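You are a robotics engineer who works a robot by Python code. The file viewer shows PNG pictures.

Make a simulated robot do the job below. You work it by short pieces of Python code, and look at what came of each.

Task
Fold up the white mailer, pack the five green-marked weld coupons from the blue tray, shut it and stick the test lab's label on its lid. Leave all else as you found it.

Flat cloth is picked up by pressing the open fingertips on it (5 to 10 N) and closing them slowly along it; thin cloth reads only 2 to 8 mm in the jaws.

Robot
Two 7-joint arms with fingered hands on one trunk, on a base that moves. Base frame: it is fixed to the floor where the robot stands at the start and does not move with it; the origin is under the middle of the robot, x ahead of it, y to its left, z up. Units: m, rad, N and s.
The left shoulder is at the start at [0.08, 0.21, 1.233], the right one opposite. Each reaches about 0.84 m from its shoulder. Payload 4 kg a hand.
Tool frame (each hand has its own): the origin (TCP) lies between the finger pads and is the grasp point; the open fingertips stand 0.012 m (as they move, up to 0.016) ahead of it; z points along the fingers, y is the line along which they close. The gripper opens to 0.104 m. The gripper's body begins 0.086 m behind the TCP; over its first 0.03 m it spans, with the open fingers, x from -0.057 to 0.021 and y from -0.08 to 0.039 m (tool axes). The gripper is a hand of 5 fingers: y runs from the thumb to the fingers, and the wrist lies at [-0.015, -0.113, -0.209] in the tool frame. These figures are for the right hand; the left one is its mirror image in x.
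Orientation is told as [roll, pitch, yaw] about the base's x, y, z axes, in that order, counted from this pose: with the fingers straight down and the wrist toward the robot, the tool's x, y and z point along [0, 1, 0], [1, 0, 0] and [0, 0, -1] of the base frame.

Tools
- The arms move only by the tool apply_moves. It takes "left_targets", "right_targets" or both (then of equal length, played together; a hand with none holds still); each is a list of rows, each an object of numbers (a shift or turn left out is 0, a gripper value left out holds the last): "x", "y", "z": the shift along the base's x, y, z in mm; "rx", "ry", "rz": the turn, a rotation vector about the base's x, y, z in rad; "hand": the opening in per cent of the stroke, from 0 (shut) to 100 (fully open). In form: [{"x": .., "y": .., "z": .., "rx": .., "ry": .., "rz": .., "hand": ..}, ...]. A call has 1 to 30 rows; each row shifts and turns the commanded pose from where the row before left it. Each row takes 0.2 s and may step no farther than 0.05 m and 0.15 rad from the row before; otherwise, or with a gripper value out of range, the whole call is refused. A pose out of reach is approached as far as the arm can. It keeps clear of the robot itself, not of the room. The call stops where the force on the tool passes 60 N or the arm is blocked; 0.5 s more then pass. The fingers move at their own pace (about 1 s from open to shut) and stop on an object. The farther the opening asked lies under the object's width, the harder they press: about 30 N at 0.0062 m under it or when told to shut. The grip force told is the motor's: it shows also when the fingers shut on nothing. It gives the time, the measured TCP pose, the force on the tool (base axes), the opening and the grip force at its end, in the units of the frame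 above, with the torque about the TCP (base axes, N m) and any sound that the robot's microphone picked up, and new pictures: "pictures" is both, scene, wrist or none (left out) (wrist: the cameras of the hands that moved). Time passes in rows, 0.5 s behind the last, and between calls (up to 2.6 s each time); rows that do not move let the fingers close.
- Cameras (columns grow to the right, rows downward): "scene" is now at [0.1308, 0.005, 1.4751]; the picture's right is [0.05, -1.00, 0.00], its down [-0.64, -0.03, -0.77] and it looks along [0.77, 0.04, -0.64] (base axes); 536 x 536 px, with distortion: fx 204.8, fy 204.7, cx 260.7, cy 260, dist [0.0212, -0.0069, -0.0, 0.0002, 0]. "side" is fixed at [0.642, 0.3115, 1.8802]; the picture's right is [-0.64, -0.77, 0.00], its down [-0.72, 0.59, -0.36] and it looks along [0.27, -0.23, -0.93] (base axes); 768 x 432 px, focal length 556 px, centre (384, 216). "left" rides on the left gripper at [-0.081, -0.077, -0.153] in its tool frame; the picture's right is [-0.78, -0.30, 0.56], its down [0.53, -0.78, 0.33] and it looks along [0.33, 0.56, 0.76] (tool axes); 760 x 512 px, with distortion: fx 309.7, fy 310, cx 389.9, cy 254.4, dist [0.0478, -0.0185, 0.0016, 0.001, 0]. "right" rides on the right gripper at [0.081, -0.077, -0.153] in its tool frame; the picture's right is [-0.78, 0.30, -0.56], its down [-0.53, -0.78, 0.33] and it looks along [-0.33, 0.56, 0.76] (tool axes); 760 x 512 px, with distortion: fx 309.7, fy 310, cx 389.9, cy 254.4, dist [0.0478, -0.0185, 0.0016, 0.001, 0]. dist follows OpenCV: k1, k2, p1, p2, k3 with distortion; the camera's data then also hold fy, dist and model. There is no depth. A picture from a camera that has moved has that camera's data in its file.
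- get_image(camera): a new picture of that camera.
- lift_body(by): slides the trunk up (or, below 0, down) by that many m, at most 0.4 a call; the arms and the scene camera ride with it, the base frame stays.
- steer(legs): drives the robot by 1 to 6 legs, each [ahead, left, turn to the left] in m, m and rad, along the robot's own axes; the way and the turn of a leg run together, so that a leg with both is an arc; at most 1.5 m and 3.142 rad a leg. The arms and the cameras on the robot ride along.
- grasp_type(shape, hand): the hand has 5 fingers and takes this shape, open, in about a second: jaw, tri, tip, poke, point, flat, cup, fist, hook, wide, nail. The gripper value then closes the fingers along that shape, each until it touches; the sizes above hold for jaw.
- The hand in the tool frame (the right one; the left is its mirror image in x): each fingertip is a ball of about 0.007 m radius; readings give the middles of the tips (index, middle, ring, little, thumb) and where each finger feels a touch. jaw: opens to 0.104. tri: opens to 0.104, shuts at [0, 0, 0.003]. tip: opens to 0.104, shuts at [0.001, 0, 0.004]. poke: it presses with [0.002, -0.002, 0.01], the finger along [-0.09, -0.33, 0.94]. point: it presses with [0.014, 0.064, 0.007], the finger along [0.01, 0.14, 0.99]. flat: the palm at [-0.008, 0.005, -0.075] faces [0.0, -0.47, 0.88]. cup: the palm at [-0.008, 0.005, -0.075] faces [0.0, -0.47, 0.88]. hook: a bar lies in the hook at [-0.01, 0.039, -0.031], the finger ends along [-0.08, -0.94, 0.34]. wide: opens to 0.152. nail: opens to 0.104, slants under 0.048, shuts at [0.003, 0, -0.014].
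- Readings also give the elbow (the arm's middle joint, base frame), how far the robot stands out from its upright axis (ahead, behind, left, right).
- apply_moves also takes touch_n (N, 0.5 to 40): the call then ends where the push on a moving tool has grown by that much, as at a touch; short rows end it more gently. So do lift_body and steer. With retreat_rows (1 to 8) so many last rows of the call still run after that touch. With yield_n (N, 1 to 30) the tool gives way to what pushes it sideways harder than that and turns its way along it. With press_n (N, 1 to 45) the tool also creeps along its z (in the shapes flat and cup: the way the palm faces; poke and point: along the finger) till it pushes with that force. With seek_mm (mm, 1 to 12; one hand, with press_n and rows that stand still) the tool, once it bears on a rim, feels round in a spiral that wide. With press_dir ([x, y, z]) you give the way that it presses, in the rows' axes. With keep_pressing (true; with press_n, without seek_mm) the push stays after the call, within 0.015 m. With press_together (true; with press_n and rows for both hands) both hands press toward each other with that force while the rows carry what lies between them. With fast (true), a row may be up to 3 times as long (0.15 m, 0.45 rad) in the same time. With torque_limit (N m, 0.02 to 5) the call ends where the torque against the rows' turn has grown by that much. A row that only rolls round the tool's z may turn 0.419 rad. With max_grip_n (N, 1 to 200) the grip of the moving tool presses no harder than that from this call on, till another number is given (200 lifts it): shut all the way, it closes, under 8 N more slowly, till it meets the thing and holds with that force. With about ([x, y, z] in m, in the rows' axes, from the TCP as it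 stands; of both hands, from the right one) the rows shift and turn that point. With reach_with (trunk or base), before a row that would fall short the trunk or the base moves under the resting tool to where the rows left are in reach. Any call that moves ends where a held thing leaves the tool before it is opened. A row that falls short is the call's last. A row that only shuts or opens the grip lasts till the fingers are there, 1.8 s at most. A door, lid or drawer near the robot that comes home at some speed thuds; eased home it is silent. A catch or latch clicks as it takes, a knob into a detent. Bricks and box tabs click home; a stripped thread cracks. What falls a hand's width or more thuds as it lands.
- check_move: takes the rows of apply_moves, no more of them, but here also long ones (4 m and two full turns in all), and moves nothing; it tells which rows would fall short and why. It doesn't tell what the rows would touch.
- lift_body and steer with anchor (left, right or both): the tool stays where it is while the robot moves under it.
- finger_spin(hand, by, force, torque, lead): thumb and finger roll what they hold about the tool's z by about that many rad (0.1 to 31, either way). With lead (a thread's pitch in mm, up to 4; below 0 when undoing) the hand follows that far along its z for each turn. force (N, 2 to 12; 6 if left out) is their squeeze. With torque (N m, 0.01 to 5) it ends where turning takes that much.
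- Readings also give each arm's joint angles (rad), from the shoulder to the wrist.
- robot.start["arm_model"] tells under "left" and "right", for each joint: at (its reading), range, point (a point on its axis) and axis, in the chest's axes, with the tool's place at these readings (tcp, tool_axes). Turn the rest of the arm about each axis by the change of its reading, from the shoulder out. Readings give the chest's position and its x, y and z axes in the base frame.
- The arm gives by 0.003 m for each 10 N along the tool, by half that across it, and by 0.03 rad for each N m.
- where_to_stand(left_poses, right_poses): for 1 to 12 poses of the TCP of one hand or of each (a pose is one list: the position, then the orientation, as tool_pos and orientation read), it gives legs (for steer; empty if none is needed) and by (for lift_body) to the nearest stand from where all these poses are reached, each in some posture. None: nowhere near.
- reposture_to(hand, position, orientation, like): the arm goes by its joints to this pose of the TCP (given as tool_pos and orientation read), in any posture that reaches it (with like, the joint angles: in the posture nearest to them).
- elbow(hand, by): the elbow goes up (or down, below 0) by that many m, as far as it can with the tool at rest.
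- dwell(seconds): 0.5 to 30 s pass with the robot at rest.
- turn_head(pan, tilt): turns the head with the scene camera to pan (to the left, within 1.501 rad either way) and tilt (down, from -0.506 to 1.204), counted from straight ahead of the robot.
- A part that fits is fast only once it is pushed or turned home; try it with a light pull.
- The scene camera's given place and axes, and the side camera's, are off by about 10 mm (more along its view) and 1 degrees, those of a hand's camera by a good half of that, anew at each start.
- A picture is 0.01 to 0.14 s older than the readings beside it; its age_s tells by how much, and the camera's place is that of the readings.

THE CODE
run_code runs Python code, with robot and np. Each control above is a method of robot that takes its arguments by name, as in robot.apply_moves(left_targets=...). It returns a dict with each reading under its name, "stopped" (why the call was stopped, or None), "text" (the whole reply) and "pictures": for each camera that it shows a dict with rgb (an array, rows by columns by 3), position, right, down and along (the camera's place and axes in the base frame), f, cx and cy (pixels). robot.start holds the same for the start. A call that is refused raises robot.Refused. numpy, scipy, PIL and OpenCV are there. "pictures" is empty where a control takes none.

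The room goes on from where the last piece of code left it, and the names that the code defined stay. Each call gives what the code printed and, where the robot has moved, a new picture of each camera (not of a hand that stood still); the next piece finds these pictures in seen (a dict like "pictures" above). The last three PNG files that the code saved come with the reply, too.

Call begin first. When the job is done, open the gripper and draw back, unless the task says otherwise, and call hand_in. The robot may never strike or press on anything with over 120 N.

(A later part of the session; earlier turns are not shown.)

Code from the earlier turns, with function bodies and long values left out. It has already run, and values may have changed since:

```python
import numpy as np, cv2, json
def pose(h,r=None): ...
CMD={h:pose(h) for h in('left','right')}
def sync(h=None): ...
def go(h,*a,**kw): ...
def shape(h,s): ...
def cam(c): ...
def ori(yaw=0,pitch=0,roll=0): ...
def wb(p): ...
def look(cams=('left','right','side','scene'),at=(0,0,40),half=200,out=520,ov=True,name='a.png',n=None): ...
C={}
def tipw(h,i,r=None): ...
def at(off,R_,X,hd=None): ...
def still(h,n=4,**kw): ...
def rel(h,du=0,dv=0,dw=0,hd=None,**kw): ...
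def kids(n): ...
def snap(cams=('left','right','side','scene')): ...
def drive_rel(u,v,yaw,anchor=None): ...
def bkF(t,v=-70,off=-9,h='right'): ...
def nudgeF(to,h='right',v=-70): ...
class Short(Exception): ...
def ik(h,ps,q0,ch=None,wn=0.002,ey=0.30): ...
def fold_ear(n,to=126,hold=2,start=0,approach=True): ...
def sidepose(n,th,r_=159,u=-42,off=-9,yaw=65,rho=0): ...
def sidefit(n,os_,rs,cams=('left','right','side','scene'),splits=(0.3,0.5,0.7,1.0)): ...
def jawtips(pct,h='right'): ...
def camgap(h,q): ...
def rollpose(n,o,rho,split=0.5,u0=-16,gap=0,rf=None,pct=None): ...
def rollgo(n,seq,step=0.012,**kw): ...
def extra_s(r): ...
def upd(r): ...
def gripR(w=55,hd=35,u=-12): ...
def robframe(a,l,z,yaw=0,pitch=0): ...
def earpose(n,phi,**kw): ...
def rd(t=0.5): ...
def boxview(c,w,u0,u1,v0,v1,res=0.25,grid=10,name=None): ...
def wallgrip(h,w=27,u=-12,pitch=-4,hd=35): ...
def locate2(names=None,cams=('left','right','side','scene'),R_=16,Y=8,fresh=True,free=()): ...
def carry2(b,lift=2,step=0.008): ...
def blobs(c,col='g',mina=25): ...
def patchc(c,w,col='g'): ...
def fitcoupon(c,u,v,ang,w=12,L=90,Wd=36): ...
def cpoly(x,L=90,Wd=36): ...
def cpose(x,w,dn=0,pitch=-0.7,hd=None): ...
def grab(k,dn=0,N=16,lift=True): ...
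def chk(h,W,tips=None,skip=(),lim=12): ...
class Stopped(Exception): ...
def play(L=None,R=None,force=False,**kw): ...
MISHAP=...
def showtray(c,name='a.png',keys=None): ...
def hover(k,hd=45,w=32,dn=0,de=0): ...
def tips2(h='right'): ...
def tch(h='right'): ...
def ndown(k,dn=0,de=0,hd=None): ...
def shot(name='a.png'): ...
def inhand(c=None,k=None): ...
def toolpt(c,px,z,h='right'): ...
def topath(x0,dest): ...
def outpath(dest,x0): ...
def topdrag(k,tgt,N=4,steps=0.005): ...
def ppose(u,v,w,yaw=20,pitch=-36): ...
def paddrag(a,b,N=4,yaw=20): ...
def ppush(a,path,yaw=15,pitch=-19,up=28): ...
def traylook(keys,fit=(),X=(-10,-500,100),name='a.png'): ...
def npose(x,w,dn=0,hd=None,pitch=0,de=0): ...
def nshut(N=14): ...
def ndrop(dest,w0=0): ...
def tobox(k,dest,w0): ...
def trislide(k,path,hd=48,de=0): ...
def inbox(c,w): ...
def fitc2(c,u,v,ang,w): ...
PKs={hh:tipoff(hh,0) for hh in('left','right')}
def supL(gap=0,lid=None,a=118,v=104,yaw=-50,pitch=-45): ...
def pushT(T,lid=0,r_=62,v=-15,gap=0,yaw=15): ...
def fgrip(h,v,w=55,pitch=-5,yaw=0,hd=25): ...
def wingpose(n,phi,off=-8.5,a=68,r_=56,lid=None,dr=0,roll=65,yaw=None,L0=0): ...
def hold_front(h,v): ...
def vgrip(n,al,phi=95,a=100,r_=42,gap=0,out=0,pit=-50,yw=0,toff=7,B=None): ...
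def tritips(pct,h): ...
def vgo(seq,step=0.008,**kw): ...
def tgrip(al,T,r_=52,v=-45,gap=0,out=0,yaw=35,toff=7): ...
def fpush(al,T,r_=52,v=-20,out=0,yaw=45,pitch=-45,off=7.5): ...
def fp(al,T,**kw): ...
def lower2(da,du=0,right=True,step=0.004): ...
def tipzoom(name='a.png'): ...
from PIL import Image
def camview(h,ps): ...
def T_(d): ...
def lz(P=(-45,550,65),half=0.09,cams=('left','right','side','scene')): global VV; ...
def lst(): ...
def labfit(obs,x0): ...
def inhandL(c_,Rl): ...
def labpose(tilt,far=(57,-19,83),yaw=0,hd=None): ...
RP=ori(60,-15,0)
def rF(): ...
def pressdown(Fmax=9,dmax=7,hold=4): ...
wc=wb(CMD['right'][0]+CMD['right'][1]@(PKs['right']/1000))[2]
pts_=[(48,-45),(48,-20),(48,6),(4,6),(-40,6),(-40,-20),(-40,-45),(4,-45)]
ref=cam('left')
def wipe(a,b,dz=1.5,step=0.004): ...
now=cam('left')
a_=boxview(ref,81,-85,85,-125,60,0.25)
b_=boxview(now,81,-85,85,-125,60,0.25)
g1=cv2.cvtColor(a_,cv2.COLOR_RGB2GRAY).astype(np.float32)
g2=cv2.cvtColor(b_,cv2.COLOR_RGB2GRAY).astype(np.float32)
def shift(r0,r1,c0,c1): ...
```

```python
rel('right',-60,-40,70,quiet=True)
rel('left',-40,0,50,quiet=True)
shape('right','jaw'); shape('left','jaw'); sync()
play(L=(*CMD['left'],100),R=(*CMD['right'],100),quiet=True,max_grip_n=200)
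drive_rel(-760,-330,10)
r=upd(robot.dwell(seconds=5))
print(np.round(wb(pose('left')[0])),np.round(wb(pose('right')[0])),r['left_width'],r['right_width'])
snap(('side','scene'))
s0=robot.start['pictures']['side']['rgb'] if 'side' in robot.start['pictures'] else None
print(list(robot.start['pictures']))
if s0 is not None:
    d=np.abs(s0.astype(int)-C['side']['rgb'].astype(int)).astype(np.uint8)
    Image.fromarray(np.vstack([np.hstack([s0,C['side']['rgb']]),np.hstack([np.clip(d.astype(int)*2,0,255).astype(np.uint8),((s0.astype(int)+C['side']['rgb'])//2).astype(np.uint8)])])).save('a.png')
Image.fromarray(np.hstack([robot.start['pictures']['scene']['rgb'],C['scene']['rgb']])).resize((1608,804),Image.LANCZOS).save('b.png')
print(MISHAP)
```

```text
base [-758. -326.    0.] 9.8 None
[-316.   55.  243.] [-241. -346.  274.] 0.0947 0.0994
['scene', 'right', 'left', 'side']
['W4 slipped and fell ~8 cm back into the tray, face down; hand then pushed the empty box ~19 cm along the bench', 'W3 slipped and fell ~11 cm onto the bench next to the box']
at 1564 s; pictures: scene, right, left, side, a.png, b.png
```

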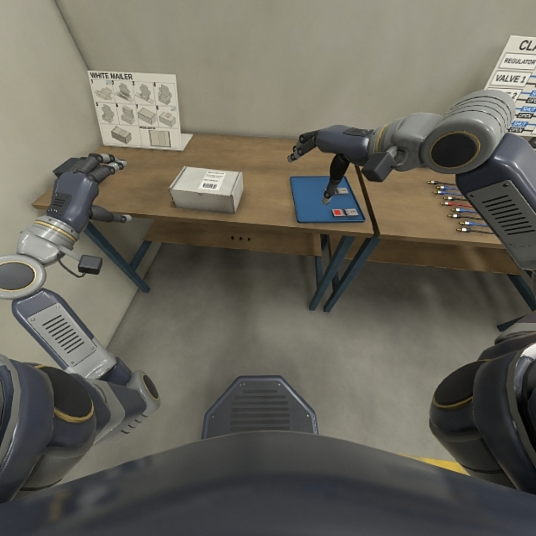

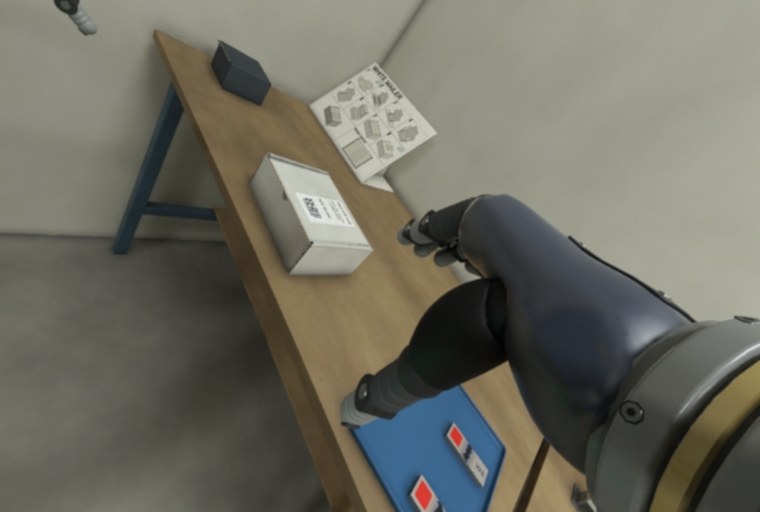

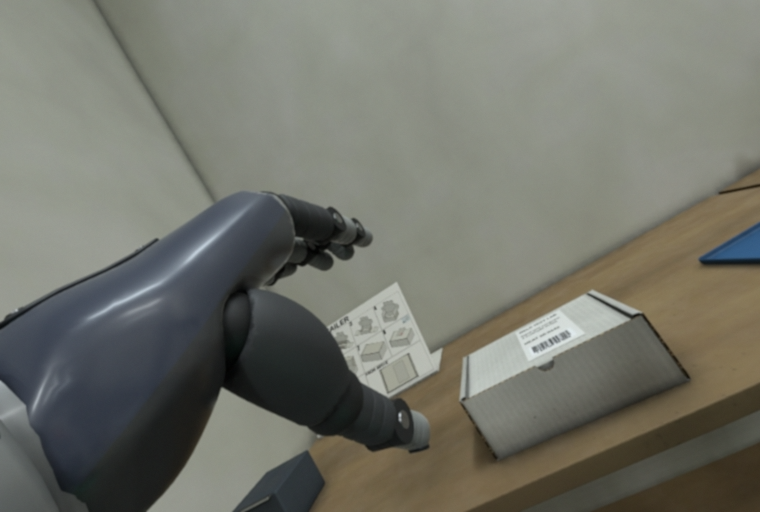

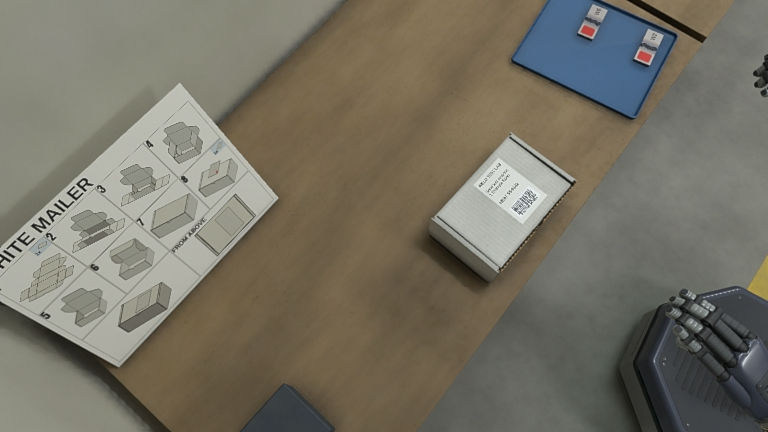

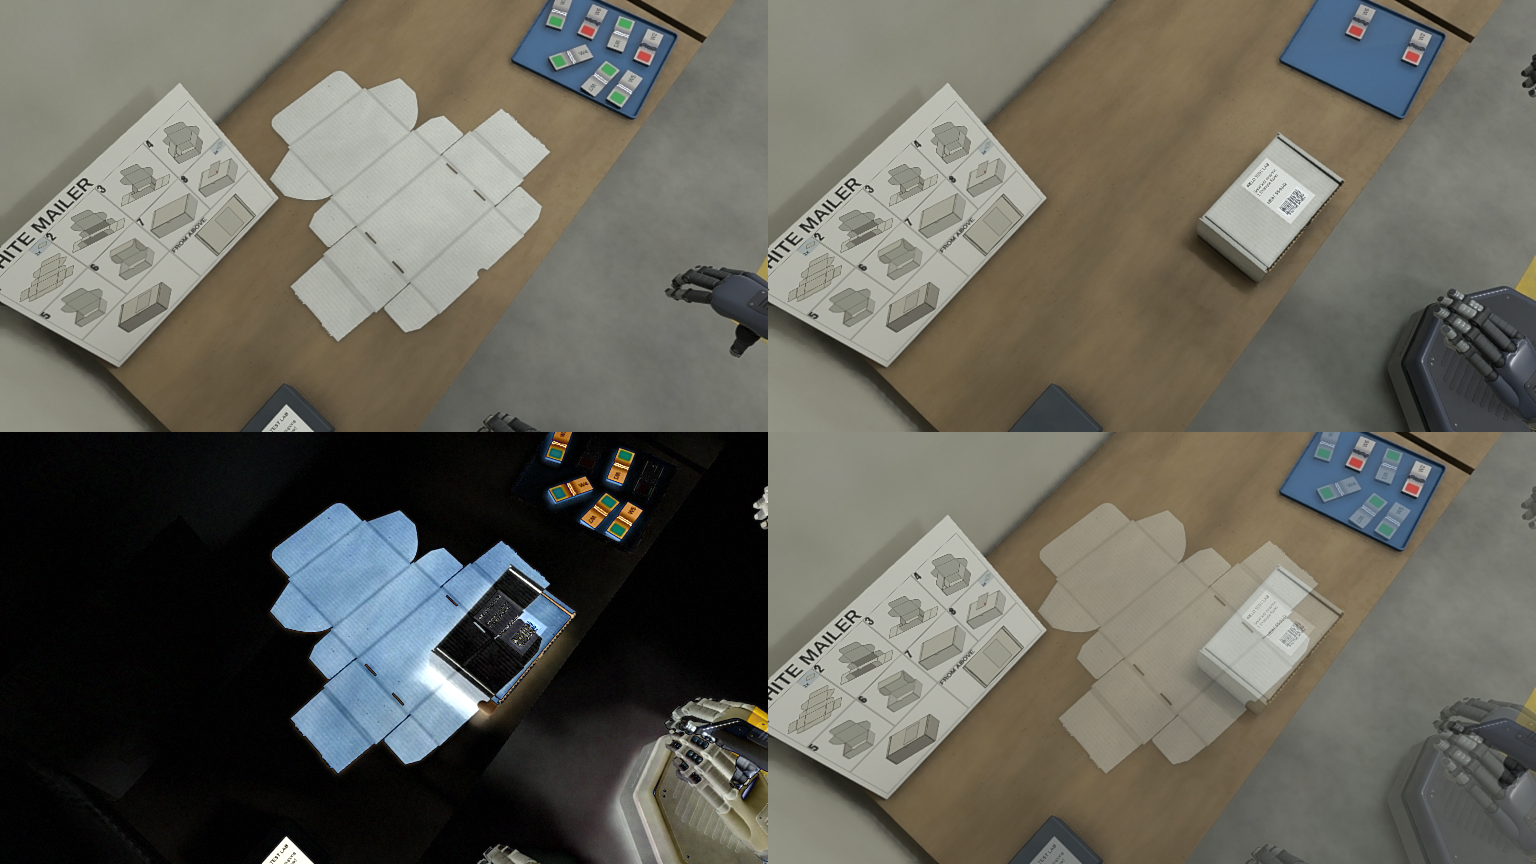

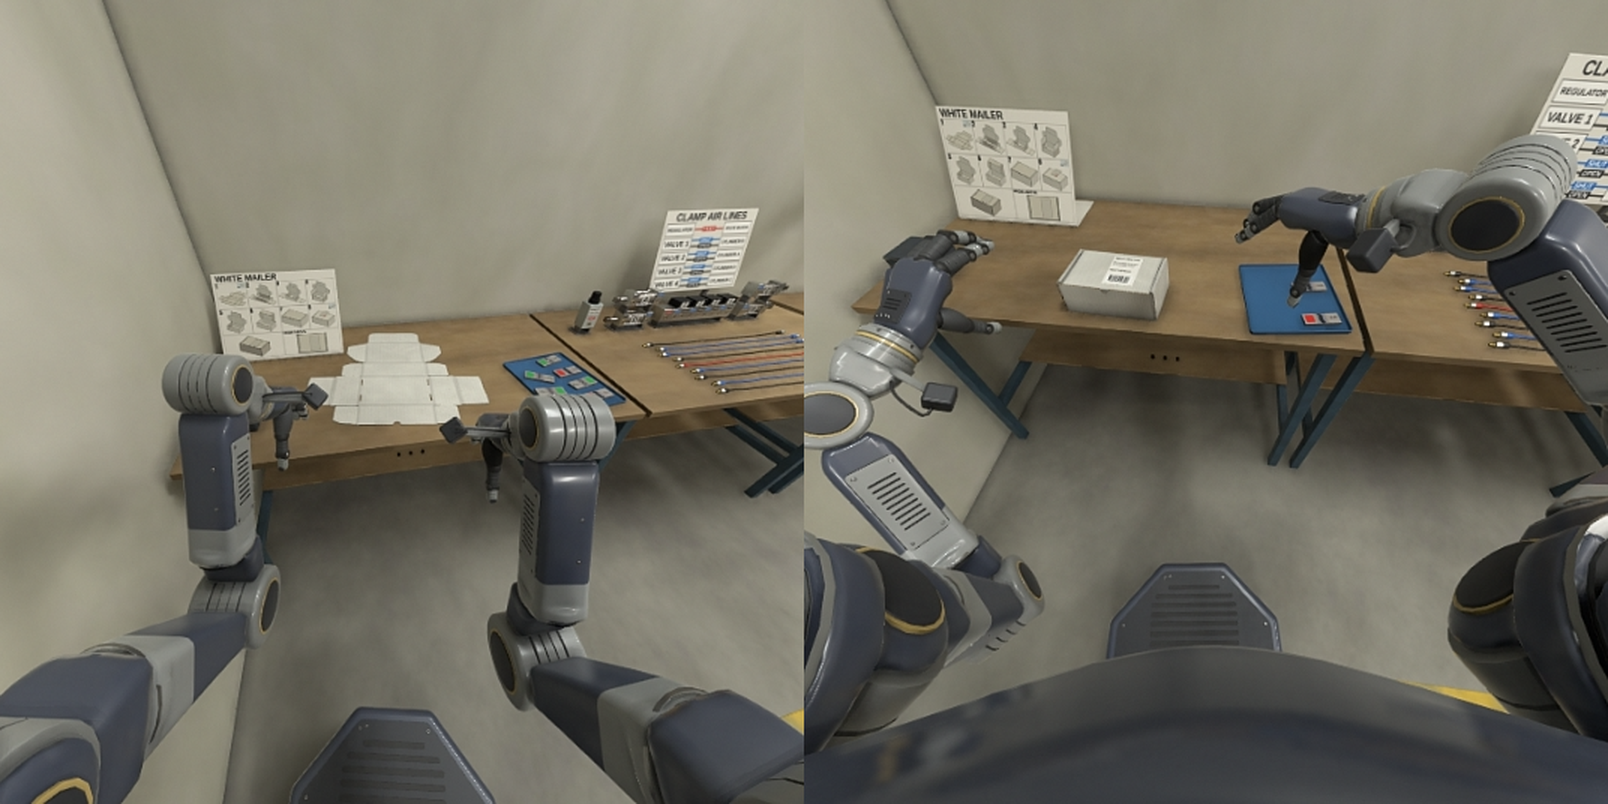

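Request:
hand_in()

```text
Handed in.
```

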